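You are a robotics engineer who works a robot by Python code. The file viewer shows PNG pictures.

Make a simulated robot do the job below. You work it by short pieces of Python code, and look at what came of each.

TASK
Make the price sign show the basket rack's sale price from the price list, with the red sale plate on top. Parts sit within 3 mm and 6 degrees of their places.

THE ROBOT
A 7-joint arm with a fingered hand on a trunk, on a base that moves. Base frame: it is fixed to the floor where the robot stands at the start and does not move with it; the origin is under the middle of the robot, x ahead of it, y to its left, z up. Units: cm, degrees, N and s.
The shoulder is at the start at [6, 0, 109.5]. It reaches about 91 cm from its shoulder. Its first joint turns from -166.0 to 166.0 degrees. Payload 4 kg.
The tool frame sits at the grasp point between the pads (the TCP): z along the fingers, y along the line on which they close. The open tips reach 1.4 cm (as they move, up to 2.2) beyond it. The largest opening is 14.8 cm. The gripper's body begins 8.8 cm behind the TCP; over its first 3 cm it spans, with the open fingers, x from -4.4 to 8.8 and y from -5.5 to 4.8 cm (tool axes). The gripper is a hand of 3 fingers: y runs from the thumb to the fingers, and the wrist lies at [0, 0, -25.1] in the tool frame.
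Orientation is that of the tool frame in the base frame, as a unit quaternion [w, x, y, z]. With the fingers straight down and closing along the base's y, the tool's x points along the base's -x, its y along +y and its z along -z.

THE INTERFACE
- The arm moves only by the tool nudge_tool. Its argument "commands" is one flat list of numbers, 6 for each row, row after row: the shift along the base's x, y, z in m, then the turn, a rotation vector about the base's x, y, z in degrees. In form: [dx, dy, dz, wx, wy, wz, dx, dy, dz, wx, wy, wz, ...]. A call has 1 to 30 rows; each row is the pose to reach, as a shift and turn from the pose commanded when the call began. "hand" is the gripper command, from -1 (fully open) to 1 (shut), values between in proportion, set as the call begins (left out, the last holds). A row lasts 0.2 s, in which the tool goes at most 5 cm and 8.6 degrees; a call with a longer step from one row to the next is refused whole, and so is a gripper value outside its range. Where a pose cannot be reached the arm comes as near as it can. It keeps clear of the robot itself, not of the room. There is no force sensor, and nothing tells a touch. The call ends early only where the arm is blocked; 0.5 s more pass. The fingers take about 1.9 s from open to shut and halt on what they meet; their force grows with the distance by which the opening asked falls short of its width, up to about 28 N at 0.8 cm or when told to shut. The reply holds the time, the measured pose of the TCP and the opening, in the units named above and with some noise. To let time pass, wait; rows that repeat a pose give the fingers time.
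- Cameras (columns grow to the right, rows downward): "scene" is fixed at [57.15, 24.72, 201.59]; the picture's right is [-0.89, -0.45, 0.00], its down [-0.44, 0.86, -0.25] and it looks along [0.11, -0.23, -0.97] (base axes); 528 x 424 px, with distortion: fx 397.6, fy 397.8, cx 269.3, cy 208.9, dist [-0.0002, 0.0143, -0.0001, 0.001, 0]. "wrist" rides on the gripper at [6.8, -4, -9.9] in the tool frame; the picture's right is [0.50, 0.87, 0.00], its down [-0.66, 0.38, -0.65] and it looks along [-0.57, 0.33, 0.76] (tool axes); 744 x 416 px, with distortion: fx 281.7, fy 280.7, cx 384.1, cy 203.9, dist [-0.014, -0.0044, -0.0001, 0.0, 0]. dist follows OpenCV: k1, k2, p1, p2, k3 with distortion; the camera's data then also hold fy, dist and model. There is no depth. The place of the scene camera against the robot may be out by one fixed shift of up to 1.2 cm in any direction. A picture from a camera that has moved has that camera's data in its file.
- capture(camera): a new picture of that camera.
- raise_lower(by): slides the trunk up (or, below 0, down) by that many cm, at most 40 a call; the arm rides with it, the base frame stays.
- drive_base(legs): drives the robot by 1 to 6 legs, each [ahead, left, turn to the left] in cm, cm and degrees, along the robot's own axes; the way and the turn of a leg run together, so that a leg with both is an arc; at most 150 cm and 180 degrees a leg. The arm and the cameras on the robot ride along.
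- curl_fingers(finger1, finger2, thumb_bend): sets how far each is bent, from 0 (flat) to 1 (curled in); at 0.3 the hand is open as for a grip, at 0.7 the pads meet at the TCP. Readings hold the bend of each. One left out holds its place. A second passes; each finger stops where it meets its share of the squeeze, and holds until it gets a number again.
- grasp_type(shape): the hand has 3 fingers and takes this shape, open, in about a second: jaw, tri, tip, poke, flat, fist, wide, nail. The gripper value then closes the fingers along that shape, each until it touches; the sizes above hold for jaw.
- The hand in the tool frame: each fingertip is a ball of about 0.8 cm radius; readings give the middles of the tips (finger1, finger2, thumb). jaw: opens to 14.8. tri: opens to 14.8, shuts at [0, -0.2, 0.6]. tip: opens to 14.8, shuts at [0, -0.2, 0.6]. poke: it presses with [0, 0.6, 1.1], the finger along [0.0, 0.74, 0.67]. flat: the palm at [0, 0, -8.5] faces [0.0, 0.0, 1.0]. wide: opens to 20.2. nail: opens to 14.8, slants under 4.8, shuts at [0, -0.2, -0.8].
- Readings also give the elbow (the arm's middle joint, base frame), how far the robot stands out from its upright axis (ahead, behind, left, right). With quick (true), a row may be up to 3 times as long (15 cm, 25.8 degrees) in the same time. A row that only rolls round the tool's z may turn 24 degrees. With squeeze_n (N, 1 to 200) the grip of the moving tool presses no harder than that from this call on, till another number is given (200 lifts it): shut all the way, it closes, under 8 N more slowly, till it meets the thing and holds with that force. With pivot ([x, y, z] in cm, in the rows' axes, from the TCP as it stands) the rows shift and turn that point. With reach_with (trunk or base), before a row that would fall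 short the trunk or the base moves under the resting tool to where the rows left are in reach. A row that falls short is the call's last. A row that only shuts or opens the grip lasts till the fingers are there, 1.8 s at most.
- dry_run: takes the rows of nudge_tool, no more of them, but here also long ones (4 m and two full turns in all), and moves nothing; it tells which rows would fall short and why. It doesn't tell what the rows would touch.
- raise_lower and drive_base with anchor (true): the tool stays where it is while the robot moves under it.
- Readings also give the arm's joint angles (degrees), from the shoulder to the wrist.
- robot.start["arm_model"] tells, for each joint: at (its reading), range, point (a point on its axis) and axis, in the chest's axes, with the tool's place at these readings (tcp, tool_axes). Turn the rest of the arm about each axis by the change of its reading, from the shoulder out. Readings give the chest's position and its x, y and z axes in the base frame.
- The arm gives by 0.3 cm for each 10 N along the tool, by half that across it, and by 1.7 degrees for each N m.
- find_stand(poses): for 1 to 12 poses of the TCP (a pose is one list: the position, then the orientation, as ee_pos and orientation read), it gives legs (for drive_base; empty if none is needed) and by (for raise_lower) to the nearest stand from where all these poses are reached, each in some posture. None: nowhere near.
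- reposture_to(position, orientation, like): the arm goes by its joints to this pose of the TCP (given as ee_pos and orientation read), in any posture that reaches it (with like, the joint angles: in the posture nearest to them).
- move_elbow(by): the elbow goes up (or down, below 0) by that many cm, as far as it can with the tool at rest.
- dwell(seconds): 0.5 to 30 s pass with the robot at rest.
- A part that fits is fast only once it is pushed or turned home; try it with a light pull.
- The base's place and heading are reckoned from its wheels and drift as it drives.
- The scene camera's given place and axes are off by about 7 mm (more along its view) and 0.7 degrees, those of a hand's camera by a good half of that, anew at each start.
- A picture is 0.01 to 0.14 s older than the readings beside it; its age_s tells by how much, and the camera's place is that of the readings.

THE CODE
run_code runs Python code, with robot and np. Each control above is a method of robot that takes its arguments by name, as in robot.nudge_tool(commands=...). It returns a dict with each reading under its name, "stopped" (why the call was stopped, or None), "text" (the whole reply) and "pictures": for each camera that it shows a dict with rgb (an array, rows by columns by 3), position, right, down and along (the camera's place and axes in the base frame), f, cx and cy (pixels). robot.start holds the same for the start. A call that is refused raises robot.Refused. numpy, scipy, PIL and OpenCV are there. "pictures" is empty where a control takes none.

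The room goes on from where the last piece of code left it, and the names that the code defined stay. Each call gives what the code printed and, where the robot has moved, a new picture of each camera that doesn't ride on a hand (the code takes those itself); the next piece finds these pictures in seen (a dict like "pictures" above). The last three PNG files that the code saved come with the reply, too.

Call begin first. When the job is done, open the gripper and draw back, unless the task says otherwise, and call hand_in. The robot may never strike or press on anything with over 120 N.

Request:
begin()

```text
The code runs in /workdir/runs/start0.
clock: 0.0
ee_pos: [29.26, -18.41, 121.23]
orientation: [0.001, -0.001, 1.0, 0.0]
opening: 14.77
shape: jaw
bend: [0.3, 0.3, 0.3]
fingertips: [[7.04, 4.12, 0.6], [-7.09, 4.09, 0.55], [-0.02, -8.22, 0.64]]
joint angles: [5.8, -12.4, -26.4, 101.8, -5.5, 89.3, -121.7]
elbow: [1.56, -1.15, 142.85]
trunk travel left (down, up): [-53.0, 6.0]
robot x, y, heading: [-0.06, 0.12, -0.2]
stands out: [37.5, 28.5, 32.2, 27.6]
chest position: [-0.03, 0.02, 109.54]
chest axes: [[1.0, 0.0, 0.0], [0.0, 1.0, 0.0], [0.0, 0.0, 1.0]]
at 0 s; pictures: scene
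```

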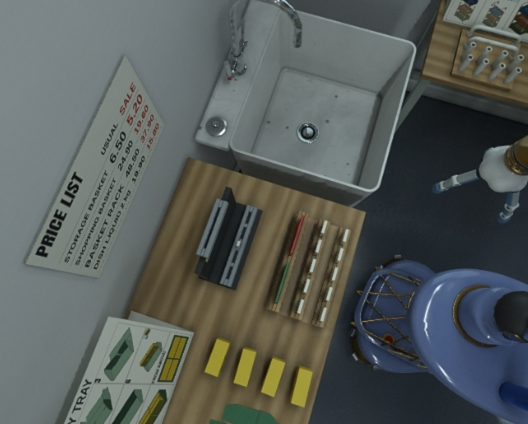

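```python
from PIL import Image
import cv2
print(robot.start.keys())
print(robot.start['arm_model'])
r=robot.capture(camera='scene')
p=r['pictures']['scene']
print({k:v for k,v in p.items() if k!='rgb'})
Image.fromarray(p['rgb']).resize((1584,1272),Image.LANCZOS).save('s.png')
r=robot.capture(camera='wrist')
p=r['pictures']['wrist']
print({k:v for k,v in p.items() if k!='rgb'})
Image.fromarray(p['rgb']).save('w.png')
print(r['text'])
```

```text
dict_keys(['stopped', 'text', 'clock', 'ee_pos', 'orientation', 'opening', 'shape', 'bend', 'fingertips', 'joint angles', 'elbow', 'trunk travel left (down, up)', 'robot x, y, heading', 'stands out', 'chest position', 'chest axes', 'pictures', 'arm_model'])
{'at': [5.85, -12.36, -26.43, 101.84, -5.47, 89.27, -121.67], 'range': [[-164.0, 164.0], [-84.0, 118.0], [-147.0, 147.0], [2.0, 147.0], [-164.0, 164.0], [-115.0, 115.0], [-172.0, 172.0]], 'point': [[6.0, 0.0, -16.17], [6.0, 0.0, 0.02], [3.85, 0.22, 9.88], [1.85, -1.21, 33.6], [10.51, -6.97, 37.1], [29.23, -18.51, 36.82], [29.22, -18.51, 29.82]], 'axis': [[0.0, 0.0, -1.0], [0.1019, 0.9948, 0.0], [-0.2129, 0.0218, 0.9768], [0.5237, 0.8465, 0.0953], [0.851, -0.525, -0.0128], [0.5251, 0.851, 0.0], [-0.0001, 0.0, -1.0]], 'slides': [False, False, False, False, False, False, False], 'tcp': [29.22, -18.51, 11.75], 'tool_axes': [[-1.0, 0.0001, 0.0001], [0.0001, 1.0, 0.0], [-0.0001, 0.0, -1.0]]}
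{'position': array([ 57.15,  24.72, 201.59]), 'right': array([-0.8923, -0.4515,  0.    ]), 'down': array([-0.4369,  0.8634, -0.2523]), 'along': array([ 0.1139, -0.2251, -0.9677]), 'f': 397.6, 'cx': 269.3, 'cy': 208.9, 'fy': 397.8, 'dist': array([-0.0002,  0.0143, -0.0001,  0.001 ,  0.    ]), 'model': 'radial', 'age_s': 0.032}
{'position': array([ 22.41, -22.69, 131.19]), 'right': array([-0.5006,  0.8657,  0.0009]), 'down': array([0.6557, 0.3786, 0.6533]), 'along': array([ 0.5651,  0.3276, -0.7572]), 'f': 281.7, 'cx': 384.1, 'cy': 203.9, 'fy': 280.7, 'dist': array([-0.014 , -0.0044, -0.0001,  0.    ,  0.    ]), 'model': 'radial', 'age_s': 0.034}
taken
at 0 s; pictures: s.png, w.png
```

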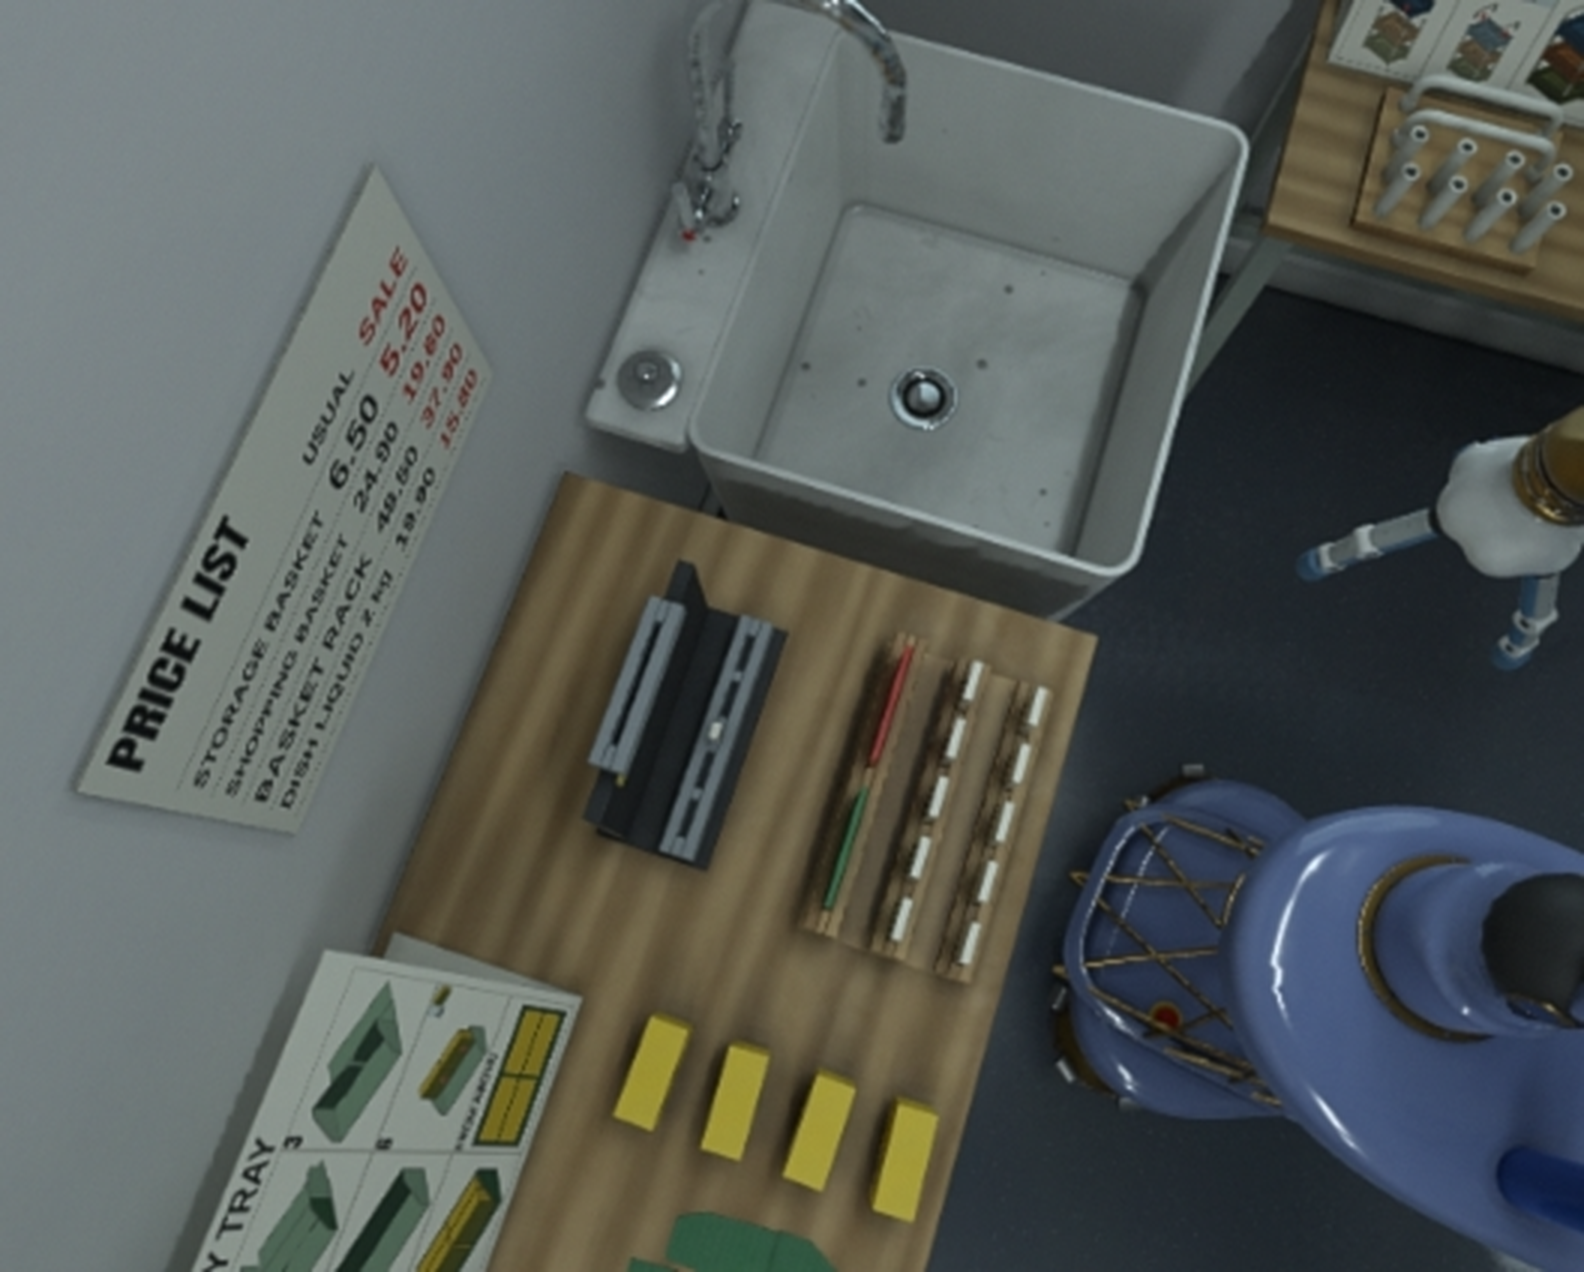

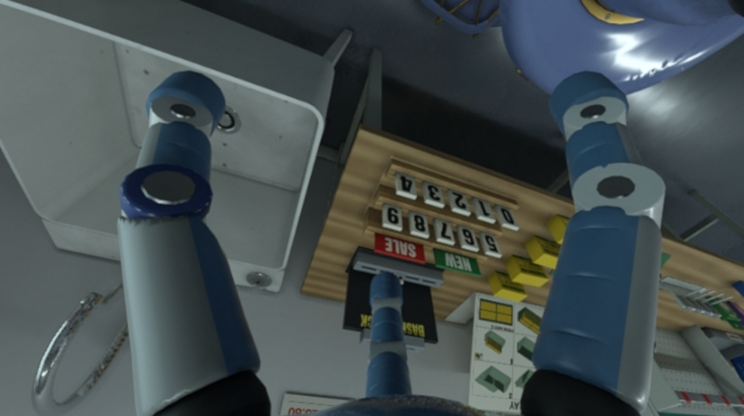

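```python
from scipy.spatial.transform import Rotation as R
import time
def q2R(q): return R.from_quat([q[1],q[2],q[3],q[0]])
def R2q(r):
    x=r.as_quat(); return [x[3],x[0],x[1],x[2]]
def ray(p,u,v):
    K=np.array([[p['f'],0,p['cx']],[0,p.get('fy',p['f']),p['cy']],[0,0,1]])
    x=cv2.undistortPoints(np.array([[[u,v]]],float),K,np.array(p['dist']))[0,0]
    d=x[0]*np.array(p['right'])+x[1]*np.array(p['down'])+np.array(p['along'])
    return np.array(p['position']),d/np.linalg.norm(d)
def onz(p,u,v,z):
    o,d=ray(p,u,v); return o+d*(z-o[2])/d[2]
def proj(p,X):
    X=np.atleast_2d(X)-p['position']
    c=np.stack([X@p['right'],X@p['down'],X@p['along']],1)
    K=np.array([[p['f'],0,p['cx']],[0,p.get('fy',p['f']),p['cy']],[0,0,1]])
    return cv2.projectPoints(c,np.zeros(3),np.zeros(3),K,np.array(p['dist']))[0][:,0]
def tri(obs):
    A=np.zeros((3,3));b=np.zeros(3)
    for p,u,v in obs:
        o,d=ray(p,u,v);M=np.eye(3)-np.outer(d,d);A+=M;b+=M@o
    X=np.linalg.solve(A,b)
    return X,[np.round(proj(p,X)[0]-[u,v],1) for p,u,v in obs]
def crop(p,x0,y0,x1,y1,s,name,rot=False,grid=True):
    from PIL import ImageDraw
    im=Image.fromarray(p['rgb']).crop((x0,y0,x1,y1)).resize(((x1-x0)*s,(y1-y0)*s),Image.BICUBIC)
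    if rot: im=im.rotate(180)
    elif grid:
        d=ImageDraw.Draw(im)
        st=10 if s>=6 else 20
        for x in range((x0//st+1)*st,x1,st):
            d.line([((x-x0+.5)*s,0),((x-x0+.5)*s,8)],fill=(255,255,0)); d.text(((x-x0+.5)*s-8,10),str(x),fill=(255,255,0))
        for y in range((y0//st+1)*st,y1,st):
            d.line([(0,(y-y0+.5)*s),(8,(y-y0+.5)*s)],fill=(255,255,0)); d.text((10,(y-y0+.5)*s-5),str(y),fill=(255,255,0))
    im.save(name)
W0=p
S0=robot.capture(camera='scene')['pictures']['scene']
crop(W0,320,130,560,360,6,'w.png')
crop(S0,180,170,370,340,8,'s.png')
```

```text
at 0 s; pictures: w.png, s.png
```

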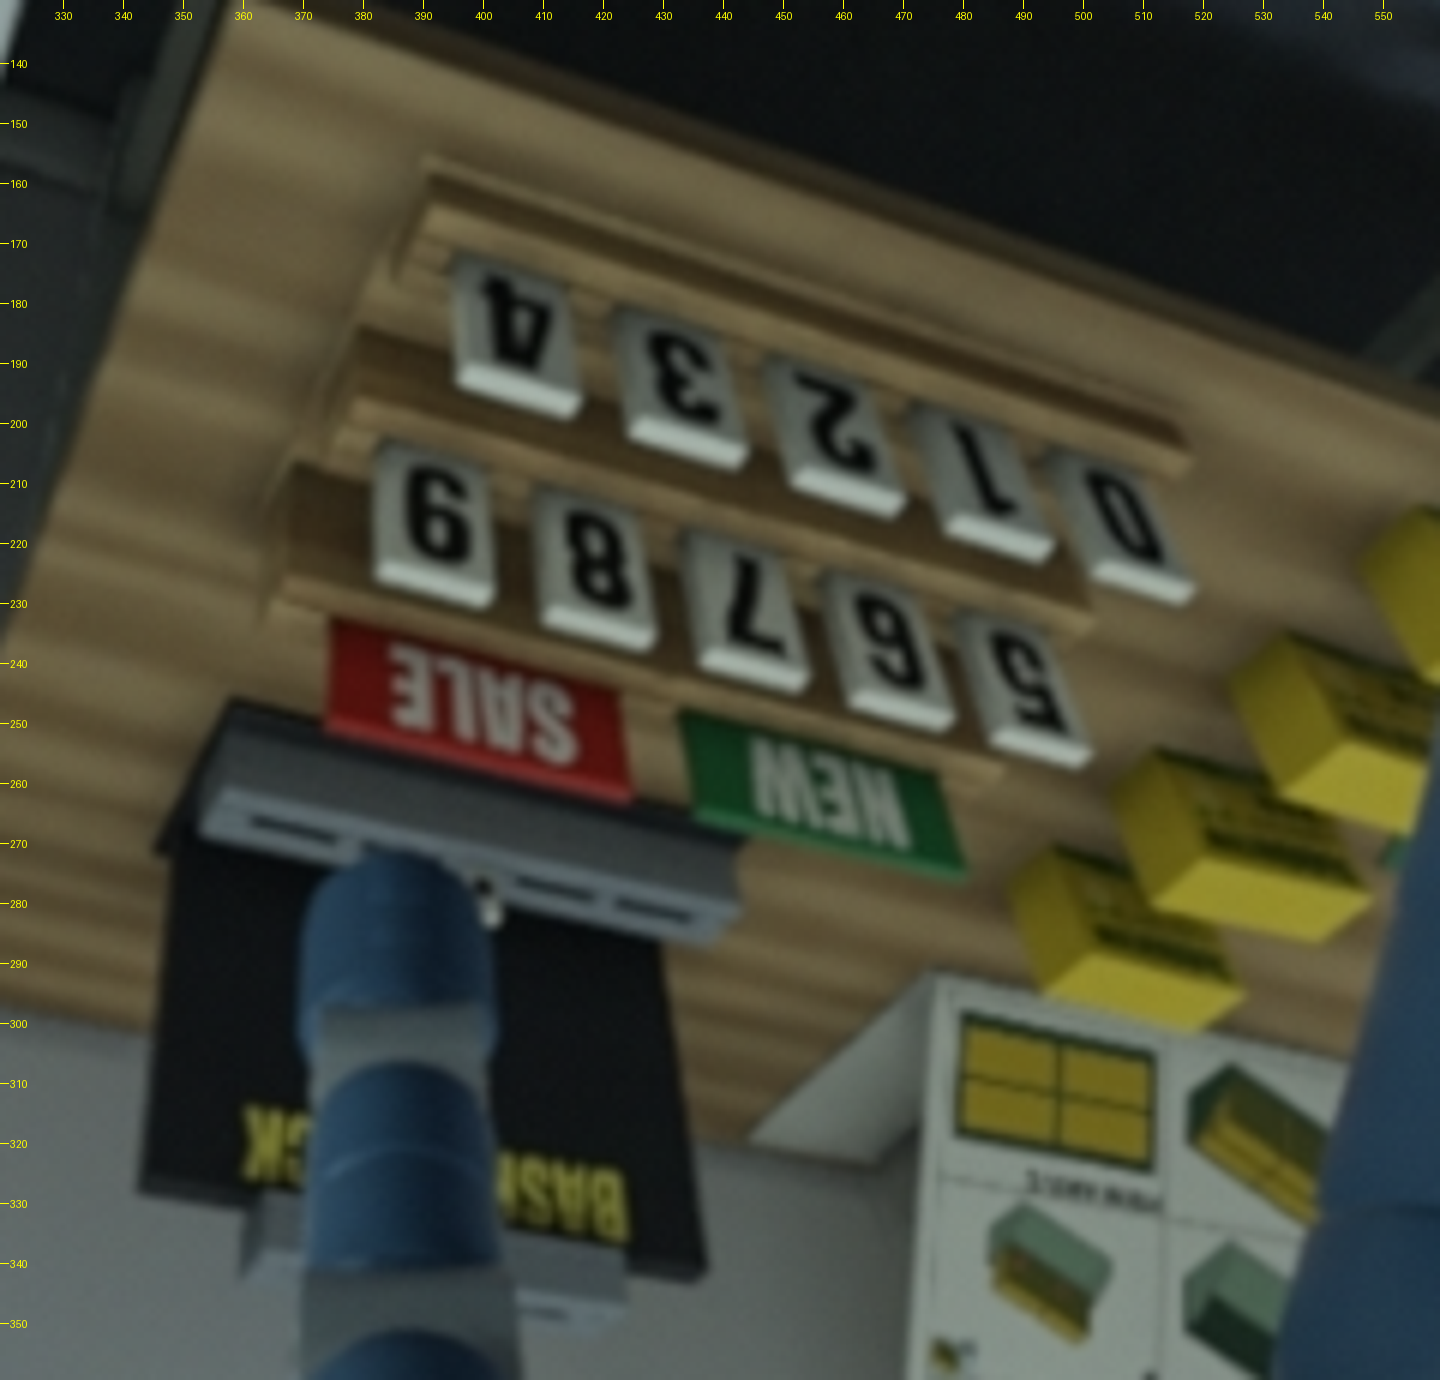

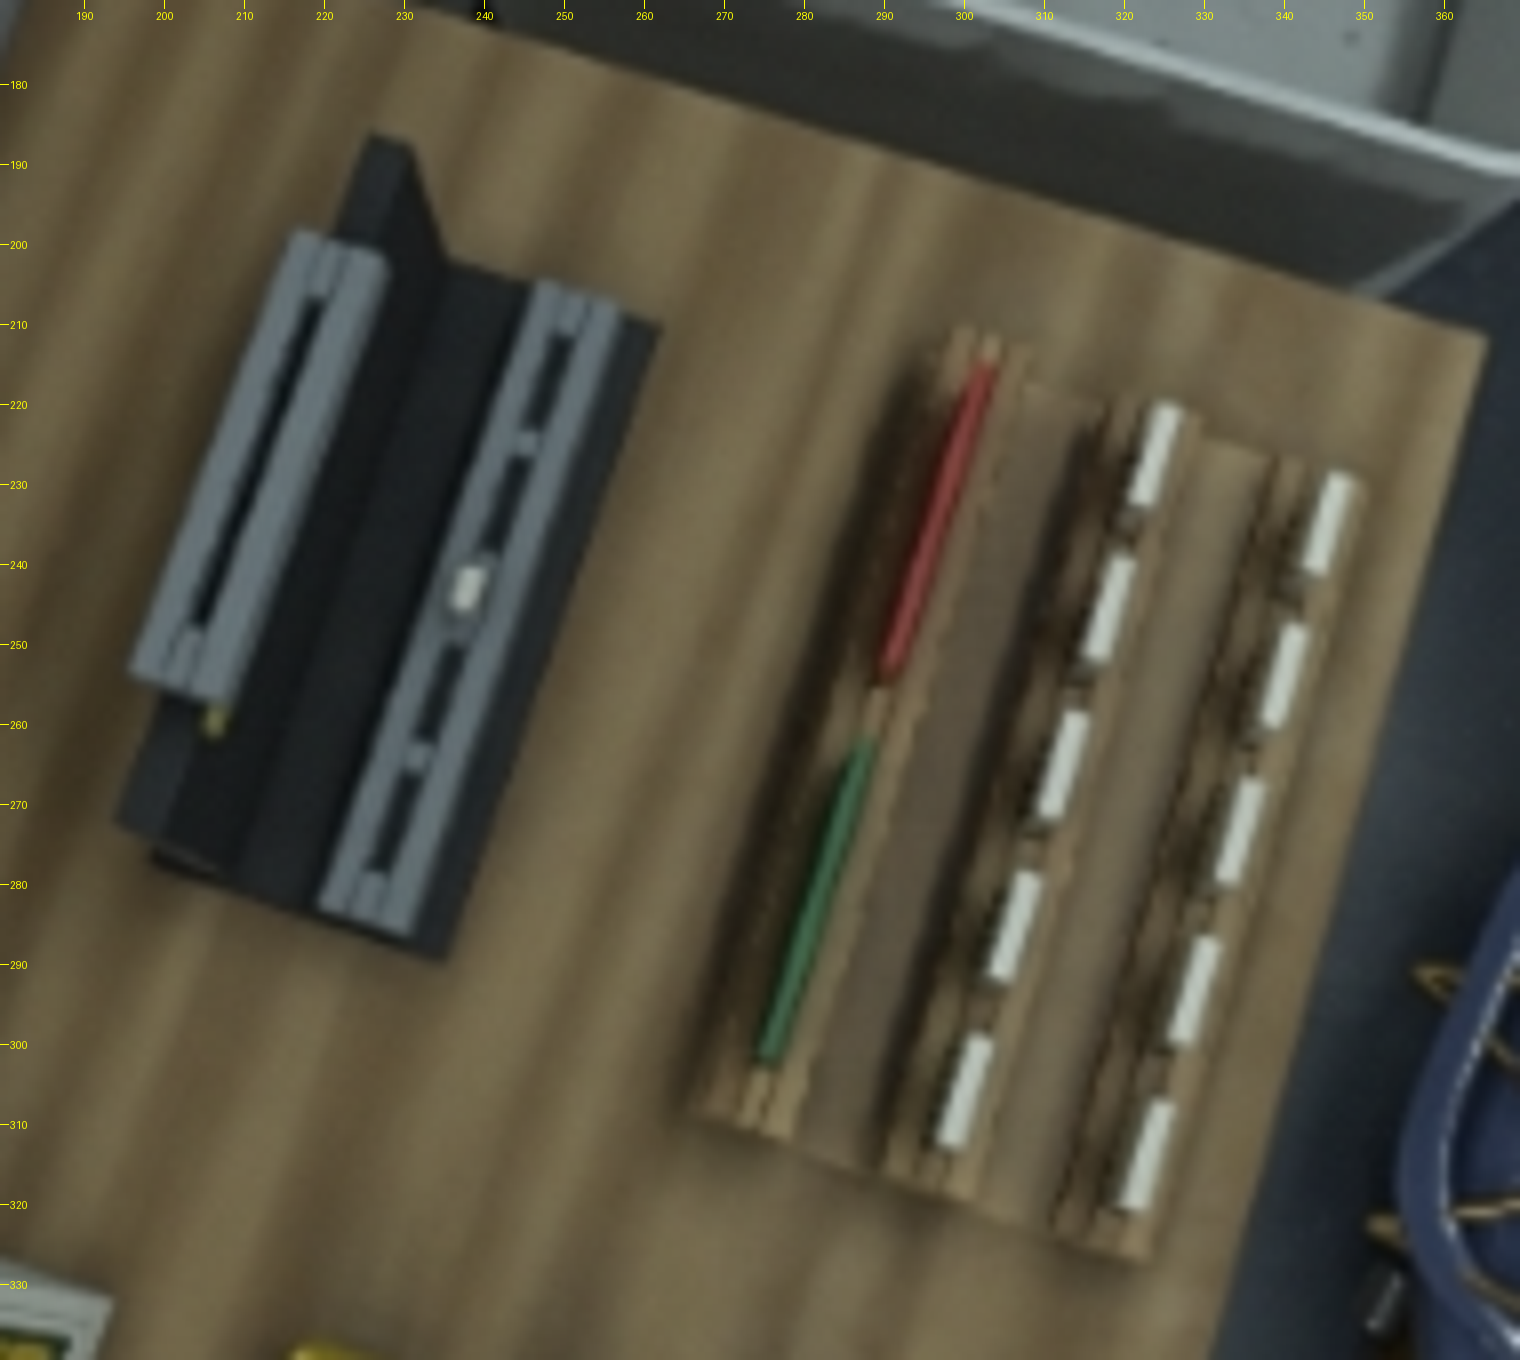

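```python
np.set_printoptions(precision=2,suppress=True,linewidth=150)
for n,a,b in [('t4',(345.5,235),(405.5,195)),('t0',(323,314),(510,226.5)),('t9',(324,226),(391.5,227.5)),('t5',(300,306),(493,254)),('redR',(303,215),(373.5,250.5)),('redL',(290.5,254.5),(424.5,262)),('dot',(238,243),(401,282)),('railFR',(257,207.5),(357,260.5)),('railFL',(231,286.5),(443,281)),('tablecorner',(365.5,211.5),(358,126)),('backR',(230.5,187.5),(342.5,327.5)),('rackFR',(350,227),(390,156))]:
    print(n,*tri([(S0,*a),(W0,*b)]))
```

```text
t4 [47.67 -3.61 92.33] [array([-0.1, -0.1]), array([ 0.2, -0.1])]
t0 [44.23 18.61 92.21] [array([0.1, 0.1]), array([-0.2,  0. ])]
t9 [54.15 -2.68 94.45] [array([-0. , -0.1]), array([ 0.1, -0.1])]
t5 [50.7  19.6  94.15] [array([0.1, 0.1]), array([-0.1,  0. ])]
redR [60.69 -2.77 95.24] [array([-0.1, -0.5]), array([ 0.7, -0.2])]
redL [59.05  8.47 94.81] [array([-0.3, -0.8]), array([ 1. , -0.3])]
dot [73.6  11.79 90.24] [array([0.1, 0.3]), array([-0.4,  0.1])]
railFR [73.98 -0.48 87.91] [array([-0. , -0.1]), array([ 0.1, -0.1])]
railFL [70.07 23.14 88.13] [array([-0.2, -0.6]), array([ 0.6, -0.2])]
tablecorner [ 44.36 -15.42  83.18] [array([-0.,  0.]), array([ 0., -0.])]
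backR [ 80.83   0.63 101.57] [array([-0.1, -1. ]), array([ 1.2, -0.4])]
rackFR [46.43 -8.   84.8 ] [array([0.6, 1.6]), array([-2.5,  0.7])]
at 0 s; pictures: none, as the robot has not moved
```

```python
class St: pass
st=St()
st.p=np.array([29.24,-18.46,121.26]); st.R=q2R([0,0,1,0]); st.last=robot.start
def Rw(yaw=8.8,tilt=0,roll=0):
    # tool y = forward (yaw), z down; tilt>0: fingers point forward
    M=R.from_matrix(np.array([[0,1,0],[1,0,0],[0,0,-1]]).T)
    return R.from_euler('z',yaw,degrees=True)*R.from_euler('y',-tilt,degrees=True)*R.from_euler('x',roll,degrees=True)*M
def rows(p,Rt,step,astep):
    d=np.array(p,float)-st.p; w=(Rt*st.R.inv()).as_rotvec(degrees=True)
    n=max(1,int(np.ceil(max(np.linalg.norm(d)/step,np.linalg.norm(w)/astep))))
    return d,w,n
def show(r):
    Rm=q2R(r['orientation'])
    print('pos',np.array(r['ee_pos']),'err',np.array(r['ee_pos'])-st.p,'rerr',(Rm*st.R.inv()).as_rotvec(degrees=True),'open',r['opening'],'stop',r['stopped'],'t',r['clock'])
def move(p=None,Rt=None,step=3.0,astep=6.0,hand=None,hold=0,quiet=False,**kw):
    if p is None: p=st.p.copy()
    if Rt is None: Rt=st.R
    p=np.array(p,float)
    while True:
        d,w,n=rows(p,Rt,step,astep)
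        m=min(n,30-hold)
        c=[]
        for i in list(range(1,m+1))+[m]*hold:
            c+=list(d*i/n/100)+list(w*i/n)
        a=dict(commands=[float(x) for x in c],**kw)
        if hand is not None: a['hand']=float(hand)
        r=robot.nudge_tool(**a); st.last=r
        st.p=st.p+d*m/n; st.R=R.from_rotvec(w*m/n,degrees=True)*st.R
        if r['stopped']:
            print('STOPPED',r['text']); 
            show(r)
            st.p=np.array(r['ee_pos']); st.R=q2R(r['orientation'])
            return r
        if m==n: break
    if not quiet: show(r)
    return r
def dry(p,Rt):
    d=np.array(p,float)-st.p; w=(Rt*st.R.inv()).as_rotvec(degrees=True)
    r=robot.dry_run(commands=[float(x) for x in list(d/100)+list(w)]); print(r['text'])
PICS={}
def cap(name,save=True,s=2):
    r=robot.capture(camera='wrist'); p=r['pictures']['wrist']; p['ee']=np.array(st.last['ee_pos']); p['q']=st.last['orientation']; p['tips']=np.array(st.last['fingertips']); p['cmd']=(st.p.copy(),st.R)
    PICS[name]=p
    if save: Image.fromarray(p['rgb']).resize((744*s,416*s),Image.BICUBIC).save(name+'.png')
    return p
print(Rw().as_matrix())
for z in (0,10,20,30): print(onz(S0,352,320,z))
for z in (60,80,100): print(onz(S0,410,315,z))
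q=R2q(Rw())
print(robot.find_stand(poses=[[80,13,113]+q,[72,22,91]+q,[74,2,91]+q,[44,18,91]+q,[47,-3,91]+q])['text'])
r=move([36,0,121],Rw())
print(r['text'])
cap('a1')
```

```text
[[-0.15  0.99  0.  ]
 [ 0.99  0.15  0.  ]
 [ 0.    0.   -1.  ]]
[19.59  9.59  0.  ]
[21.45 10.35 10.  ]
[23.31 11.1  20.  ]
[25.18 11.85 30.  ]
[13.68  3.57 60.  ]
[19.82  6.56 80.  ]
[ 25.96   9.55 100.  ]
legs: None
by: None
pos [ 36.01   0.06 120.93] err [ 0.01  0.06 -0.07] rerr [-0.16 -0.01 -0.04] open 14.77 stop None t 3.4
clock: 3.4
ee_pos: [36.01, 0.06, 120.93]
orientation: [0.001, 0.651, 0.759, -0.001]
opening: 14.77
shape: jaw
bend: [0.3, 0.3, 0.3]
fingertips: [[7.04, 4.12, 0.6], [-7.09, 4.09, 0.55], [-0.02, -8.22, 0.64]]
joint angles: [6.0, -10.2, 5.2, 101.7, 0.8, 88.4, -9.7]
elbow: [3.83, 0.76, 143.23]
joints allow a turn about the tool's z of: [190.0, -170.0]
trunk travel left (down, up): [-53.0, 6.0]
robot x, y, heading: [-0.06, 0.12, -0.2]
stands out: [42.4, 28.5, 32.2, 26.1]
chest position: [-0.03, 0.01, 109.54]
chest axes: [[1.0, 0.0, 0.0], [0.0, 1.0, 0.0001], [0.0, -0.0001, 1.0]]
at 3 s; pictures: scene, a1.png
```

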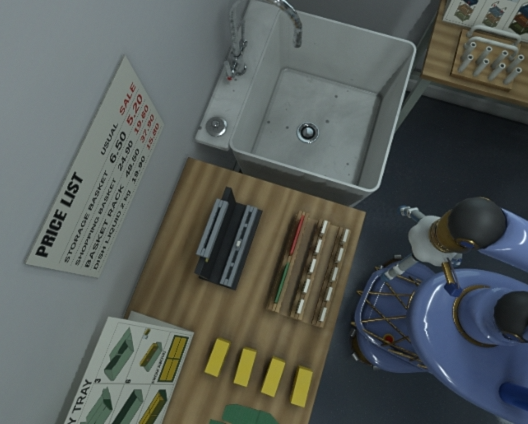

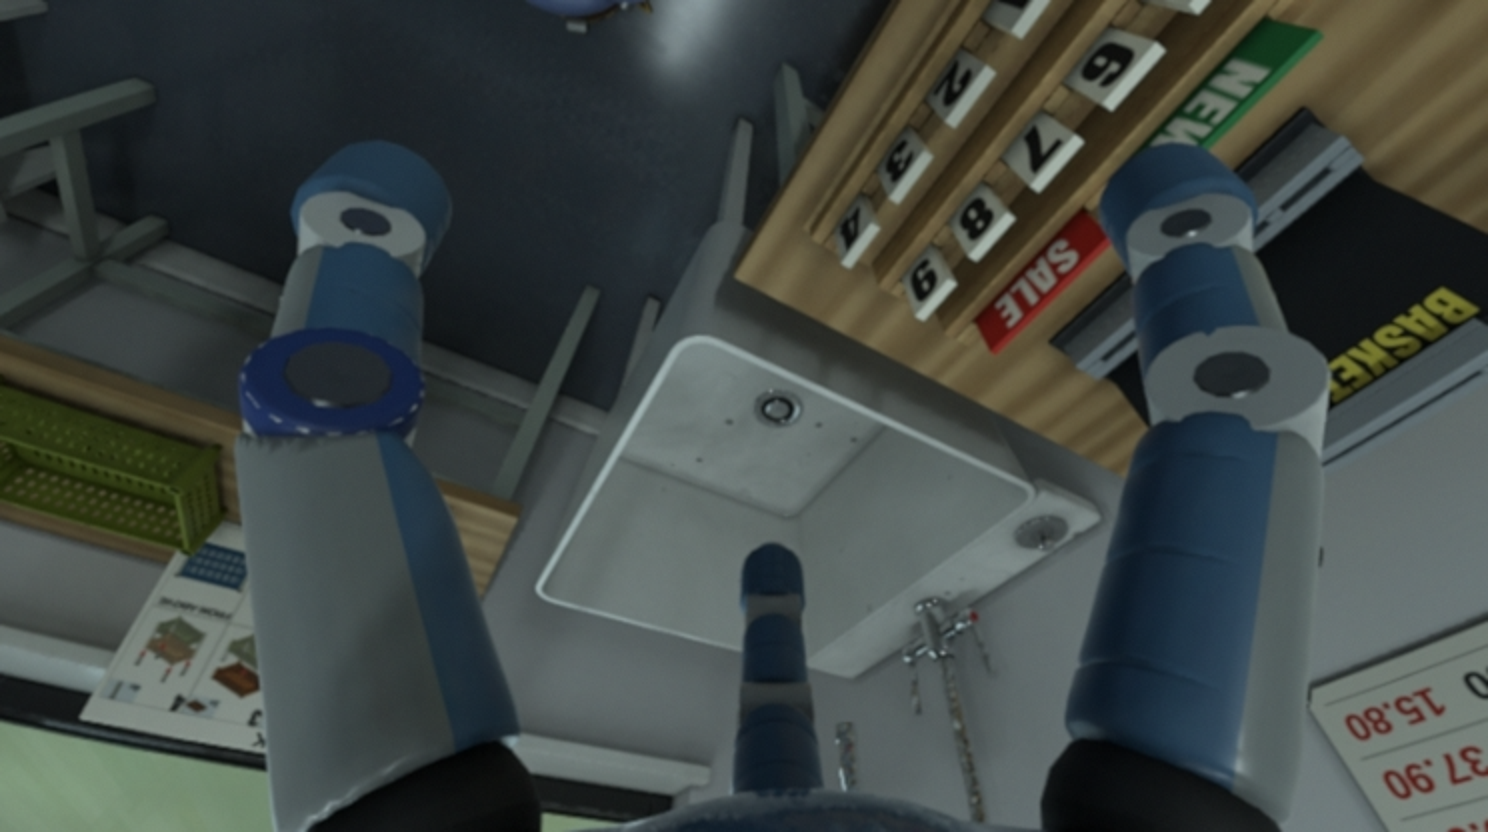

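```python
def Rlook(yaw,pitch_extra=0):
    # camera heading = yaw; extra pitch upward
    return R.from_euler('z',yaw,degrees=True)*R.from_euler('y',-pitch_extra,degrees=True)*Rw(60)
r=move([48,12,122],Rlook(8.8,30))
p=cap('a2',save=False)
crop(p,0,0,744,416,2,'a2.png',rot=True)
for P in ([80,13,113],[80,13,108],[72,22,91],[74,2,91],[44,18,91],[47,-3,91]):
    print(P,robot.find_stand(poses=[P+q])['text'])
```

```text
pos [ 47.94  12.02 122.12] err [-0.06  0.02  0.12] rerr [-0.24  0.06  0.03] open 14.77 stop None t 6.1
[80, 13, 113] legs: [[37.5, 22.5, 0.0]]
by: -20.0
[80, 13, 108] legs: [[37.5, 22.5, 0.0]]
by: -20.0
[72, 22, 91] legs: [[15.0, 7.5, 0.0]]
by: 0.0
[74, 2, 91] legs: [[15.0, 0.0, 0.0]]
by: 0.0
[44, 18, 91] legs: []
by: 0.0
[47, -3, 91] legs: []
by: 0.0
at 6 s; pictures: scene, a2.png
```

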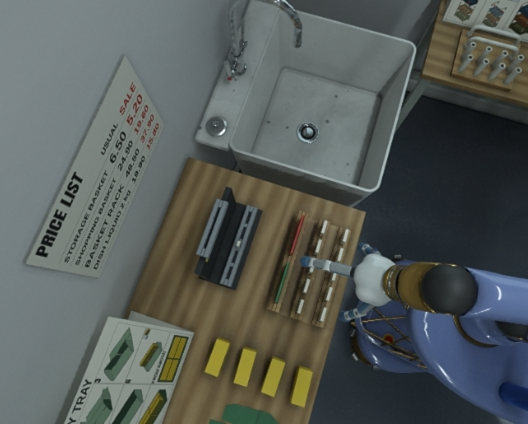

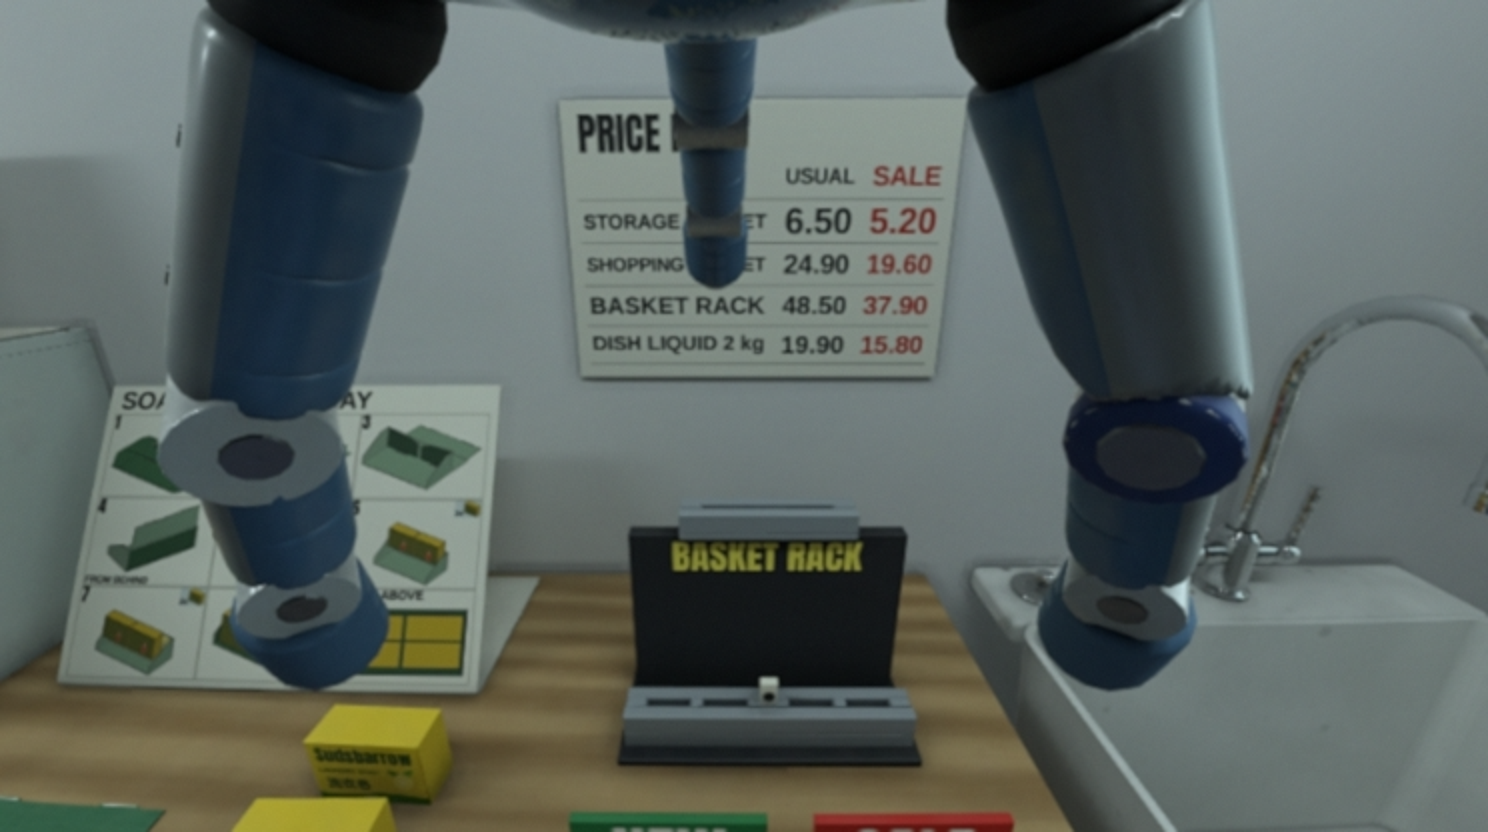

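```python
r=move([38,-8,115],Rw(60+80))
print(r['joint angles'])
p=cap('a3')
S1=robot.capture(camera='scene')['pictures']['scene']
crop(S1,330,220,528,424,6,'s.png')
print(proj(S1,np.array([[6,0,93.3],[6,0,109.5],[0,0,0],[0,0,83]])))
```

```text
pos [ 37.95  -8.21 114.89] err [-0.05 -0.21 -0.11] rerr [ 0.1   0.05 -0.05] open 14.77 stop None t 9.2
[-3.2, -5.3, -16.2, 107.5, -1.4, 77.8, -152.6]
[[486.13 316.99]
 [524.8  317.88]
 [396.8  320.66]
 [487.26 326.49]]
at 9 s; pictures: scene, a3.png, s.png
```

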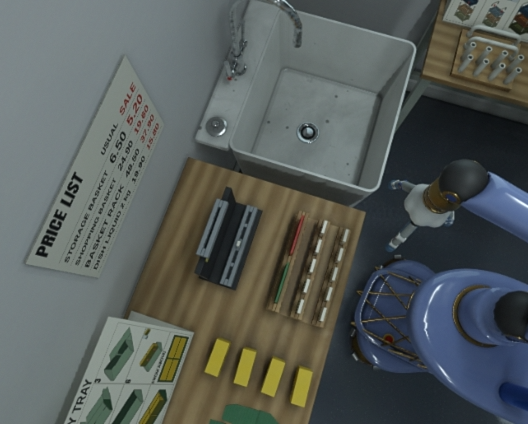

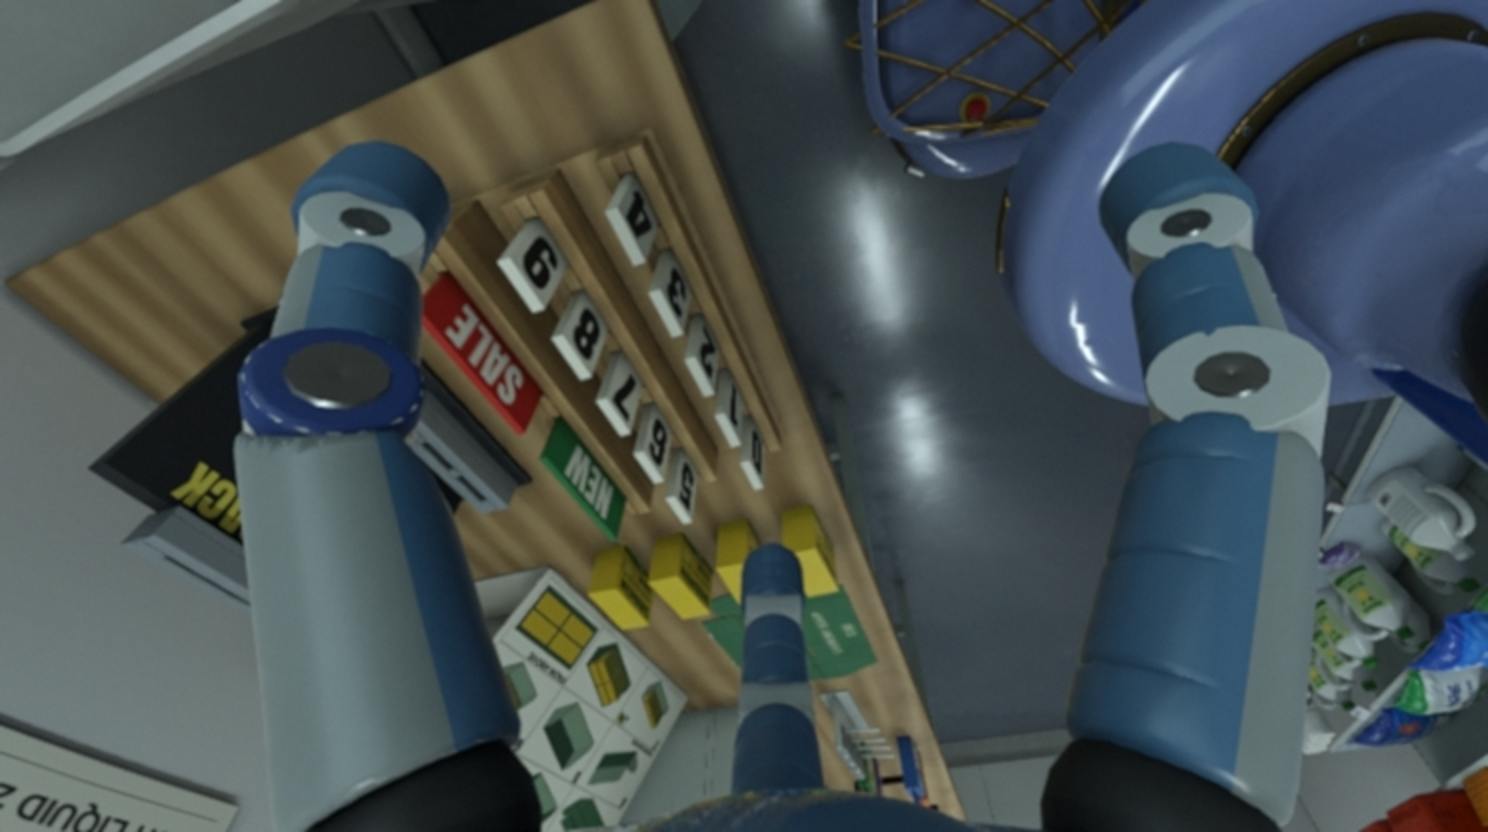

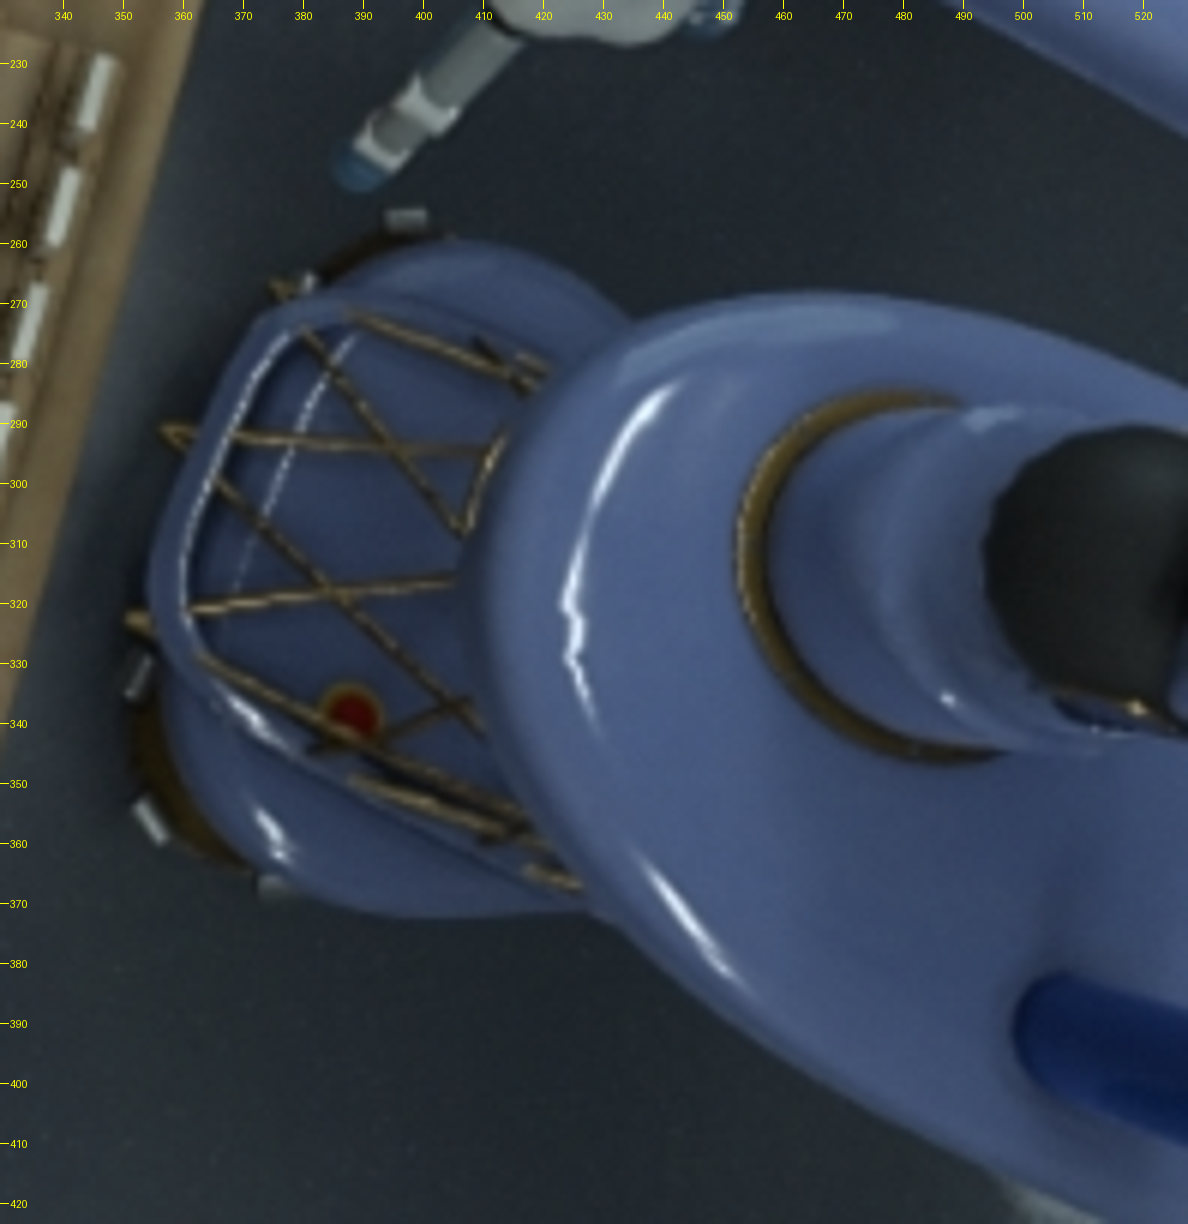

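```python
p=PICS['a3']
for z in (70,75,80,85,90): print(z,onz(p,499,115,z),onz(S1,407,315,z),onz(p,510,160,z))
print(tri([(S1,388,339),(p,487.5,54)]))
print(tri([(S1,350.5,322.5),(p,437,65)]))
print(tri([(S1,357,291),(p,423,21)]))
print(onz(p,335,20,83),onz(p,400,180,83),onz(p,480,410,83))
```

```text
70 [17.71 11.43 70.  ] [17.6  5.5 70. ] [14.29 22.88 70.  ]
75 [19.43  8.93 75.  ] [19.11  6.23 75.  ] [16.33 19.34 75.  ]
80 [21.15  6.44 80.  ] [20.61  6.96 80.  ] [18.36 15.8  80.  ]
85 [22.88  3.94 85.  ] [22.11  7.69 85.  ] [20.4  12.26 85.  ]
90 [24.6   1.44 90.  ] [23.61  8.42 90.  ] [22.43  8.72 90.  ]
(array([ 7.91, 11.76, 26.1 ]), [array([-0., -0.]), array([ 0.1, -0. ])])
(array([24.05, 12.71, 24.53]), [array([0.5, 0.4]), array([-0.8, -0.1])])
(array([27.29, -0.62, 25.27]), [array([-0.1, -0. ]), array([ 0.1, -0. ])])
[ 43.59 -11.54  83.  ] [38.99 14.6  83.  ] [ 16.69 180.51  83.  ]
at 9 s; pictures: none, as the robot has not moved
```

```python
p=PICS['a2']
A=tri([(S0,219,206.5),(p,326,162)]);B=tri([(S0,204.3,248),(p,392.5,162)])
print(A,B)
n=np.array([np.cos(np.radians(8.8)),np.sin(np.radians(8.8)),0]);l=np.array([-n[1],n[0],0])
print(A[0]@n,B[0]@n,A[0]@l,B[0]@l)
r=move([40,5,120],Rw(8.8))
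r=move([36,5,108],Rlook(8.8,0))
r=move([30,5,100],Rlook(8.8,0))
p=cap('a4',save=False)
crop(p,0,0,744,416,2,'a4.png',rot=True)
```

```text
(array([ 80.35,   7.06, 103.95]), [array([ 0.3, -0.6]), array([ 1. , -0.1])]) (array([ 78.48,  18.16, 104.02]), [array([ 0. , -0.1]), array([ 0.2, -0. ])])
80.48219031087763 80.3359755157625 -5.317186226753576 5.943238731940345
pos [ 40.06   4.97 119.97] err [ 0.06 -0.03 -0.03] rerr [-0.22 -0.26 -0.13] open 14.77 stop None t 13.9
pos [ 35.86   5.09 107.98] err [-0.14  0.09 -0.02] rerr [-0.02 -0.11  0.11] open 14.77 stop None t 16.4
pos [ 30.05   4.9  100.09] err [ 0.05 -0.1   0.09] rerr [-0.02 -0.11 -0.  ] open 14.77 stop None t 17.6
at 18 s; pictures: scene, a4.png
```

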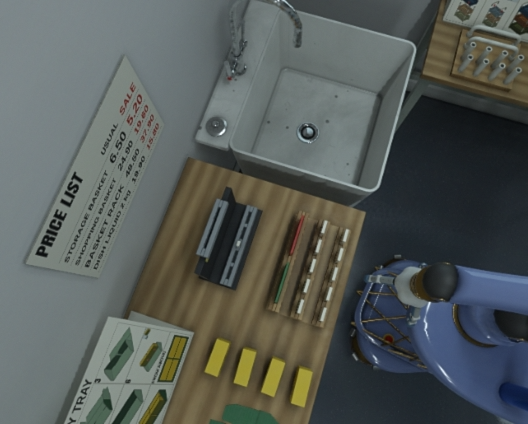

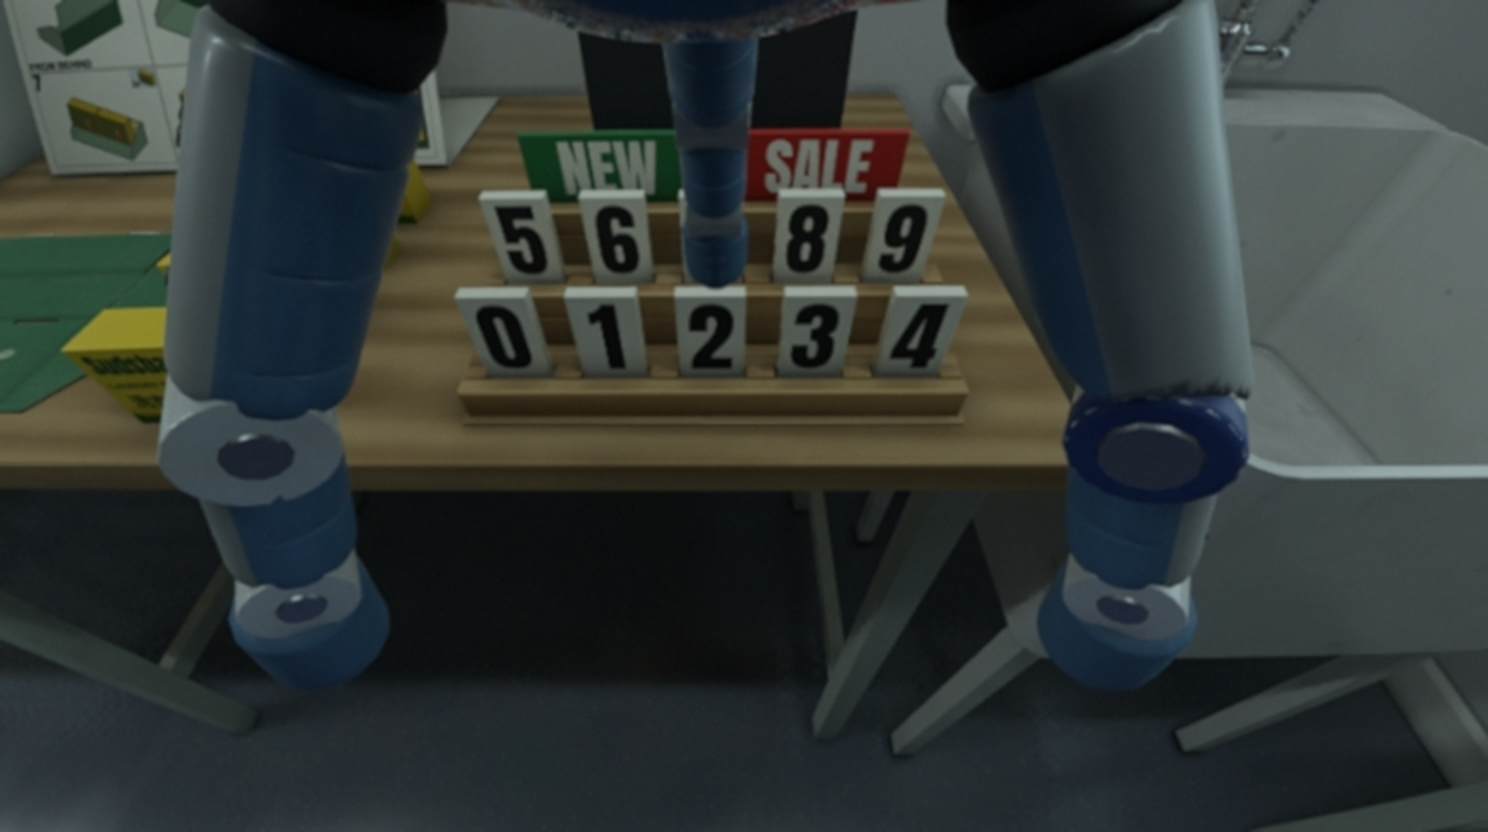

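```python
r=move([33,5,120],Rw(0))
r=robot.drive_base(legs=[[14.8,4.5,0],[0,0,8.9]])
print(r['text']); st.last=r
```

```text
pos [ 32.97   5.08 120.07] err [-0.03  0.08  0.07] rerr [-0.08 -0.24 -0.16] open 14.77 stop None t 20.4
clock: 22.6
ee_pos: [46.52, 14.52, 119.88]
orientation: [0.001, 0.649, 0.761, 0.002]
opening: 14.77
shape: jaw
bend: [0.3, 0.3, 0.3]
fingertips: [[7.04, 4.12, 0.6], [-7.09, 4.09, 0.55], [-0.02, -8.22, 0.64]]
joint angles: [0.6, -15.1, 8.6, 107.7, 2.2, 87.0, 7.4]
elbow: [15.51, 5.1, 143.16]
trunk travel left (down, up): [-53.0, 6.0]
robot x, y, heading: [14.56, 4.71, 8.9]
stands out: [38.2, 29.8, 32.2, 29.9]
chest position: [14.75, 4.55, 109.47]
chest axes: [[0.9881, 0.1536, 0.0005], [-0.1536, 0.9881, -0.0001], [-0.0005, 0.0, 1.0]]
at 23 s; pictures: scene
```

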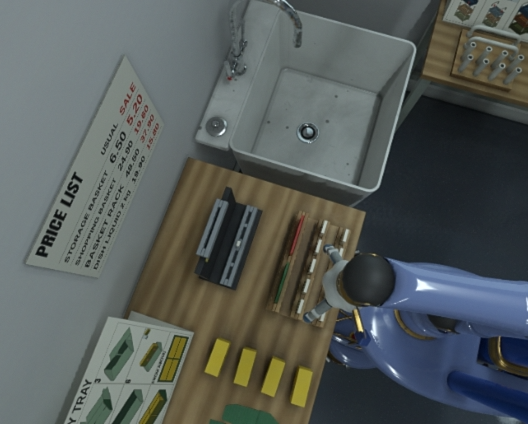

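```python
rs=[robot.dwell(seconds=0.5) for i in range(3)]
print([r['ee_pos'] for r in rs],[r['orientation'] for r in rs])
st.p=np.mean([r['ee_pos'] for r in rs],0); st.R=R.concatenate([q2R(r['orientation']) for r in rs]).mean()
def P(a,b,z): return a*n+b*l+np.array([0,0,z])
def L(X): X=np.array(X); return np.array([X@n,X@l,X[2]])
def settle(k=2):
    return move(hold=k,quiet=True)
r=move(P(46,0,104),Rlook(8.8),hold=2); p=cap('b1')
r=move(P(52,7,104),Rw(8.8),hold=2); p=cap('b2')
r=move(P(52,-7,104),Rlook(8.8+60),hold=2); p=cap('b3')
```

```text
[[46.57, 14.5, 119.86], [46.57, 14.49, 119.87], [46.57, 14.49, 119.86]] [[0.001, 0.65, 0.76, 0.002], [0.001, 0.65, 0.76, 0.002], [0.001, 0.65, 0.76, 0.002]]
pos [ 45.62   6.94 103.89] err [ 0.16 -0.1  -0.11] rerr [-0.11  0.02 -0.  ] open 14.77 stop None t 26.6
pos [ 50.47  14.71 103.98] err [ 0.15 -0.16 -0.02] rerr [-0.16 -0.01 -0.04] open 14.77 stop None t 29.3
pos [ 52.58   0.98 104.03] err [ 0.12 -0.06  0.03] rerr [-0.14 -0.29 -0.01] open 14.77 stop None t 33.8
at 34 s; pictures: scene, b1.png, b2.png, b3.png
```

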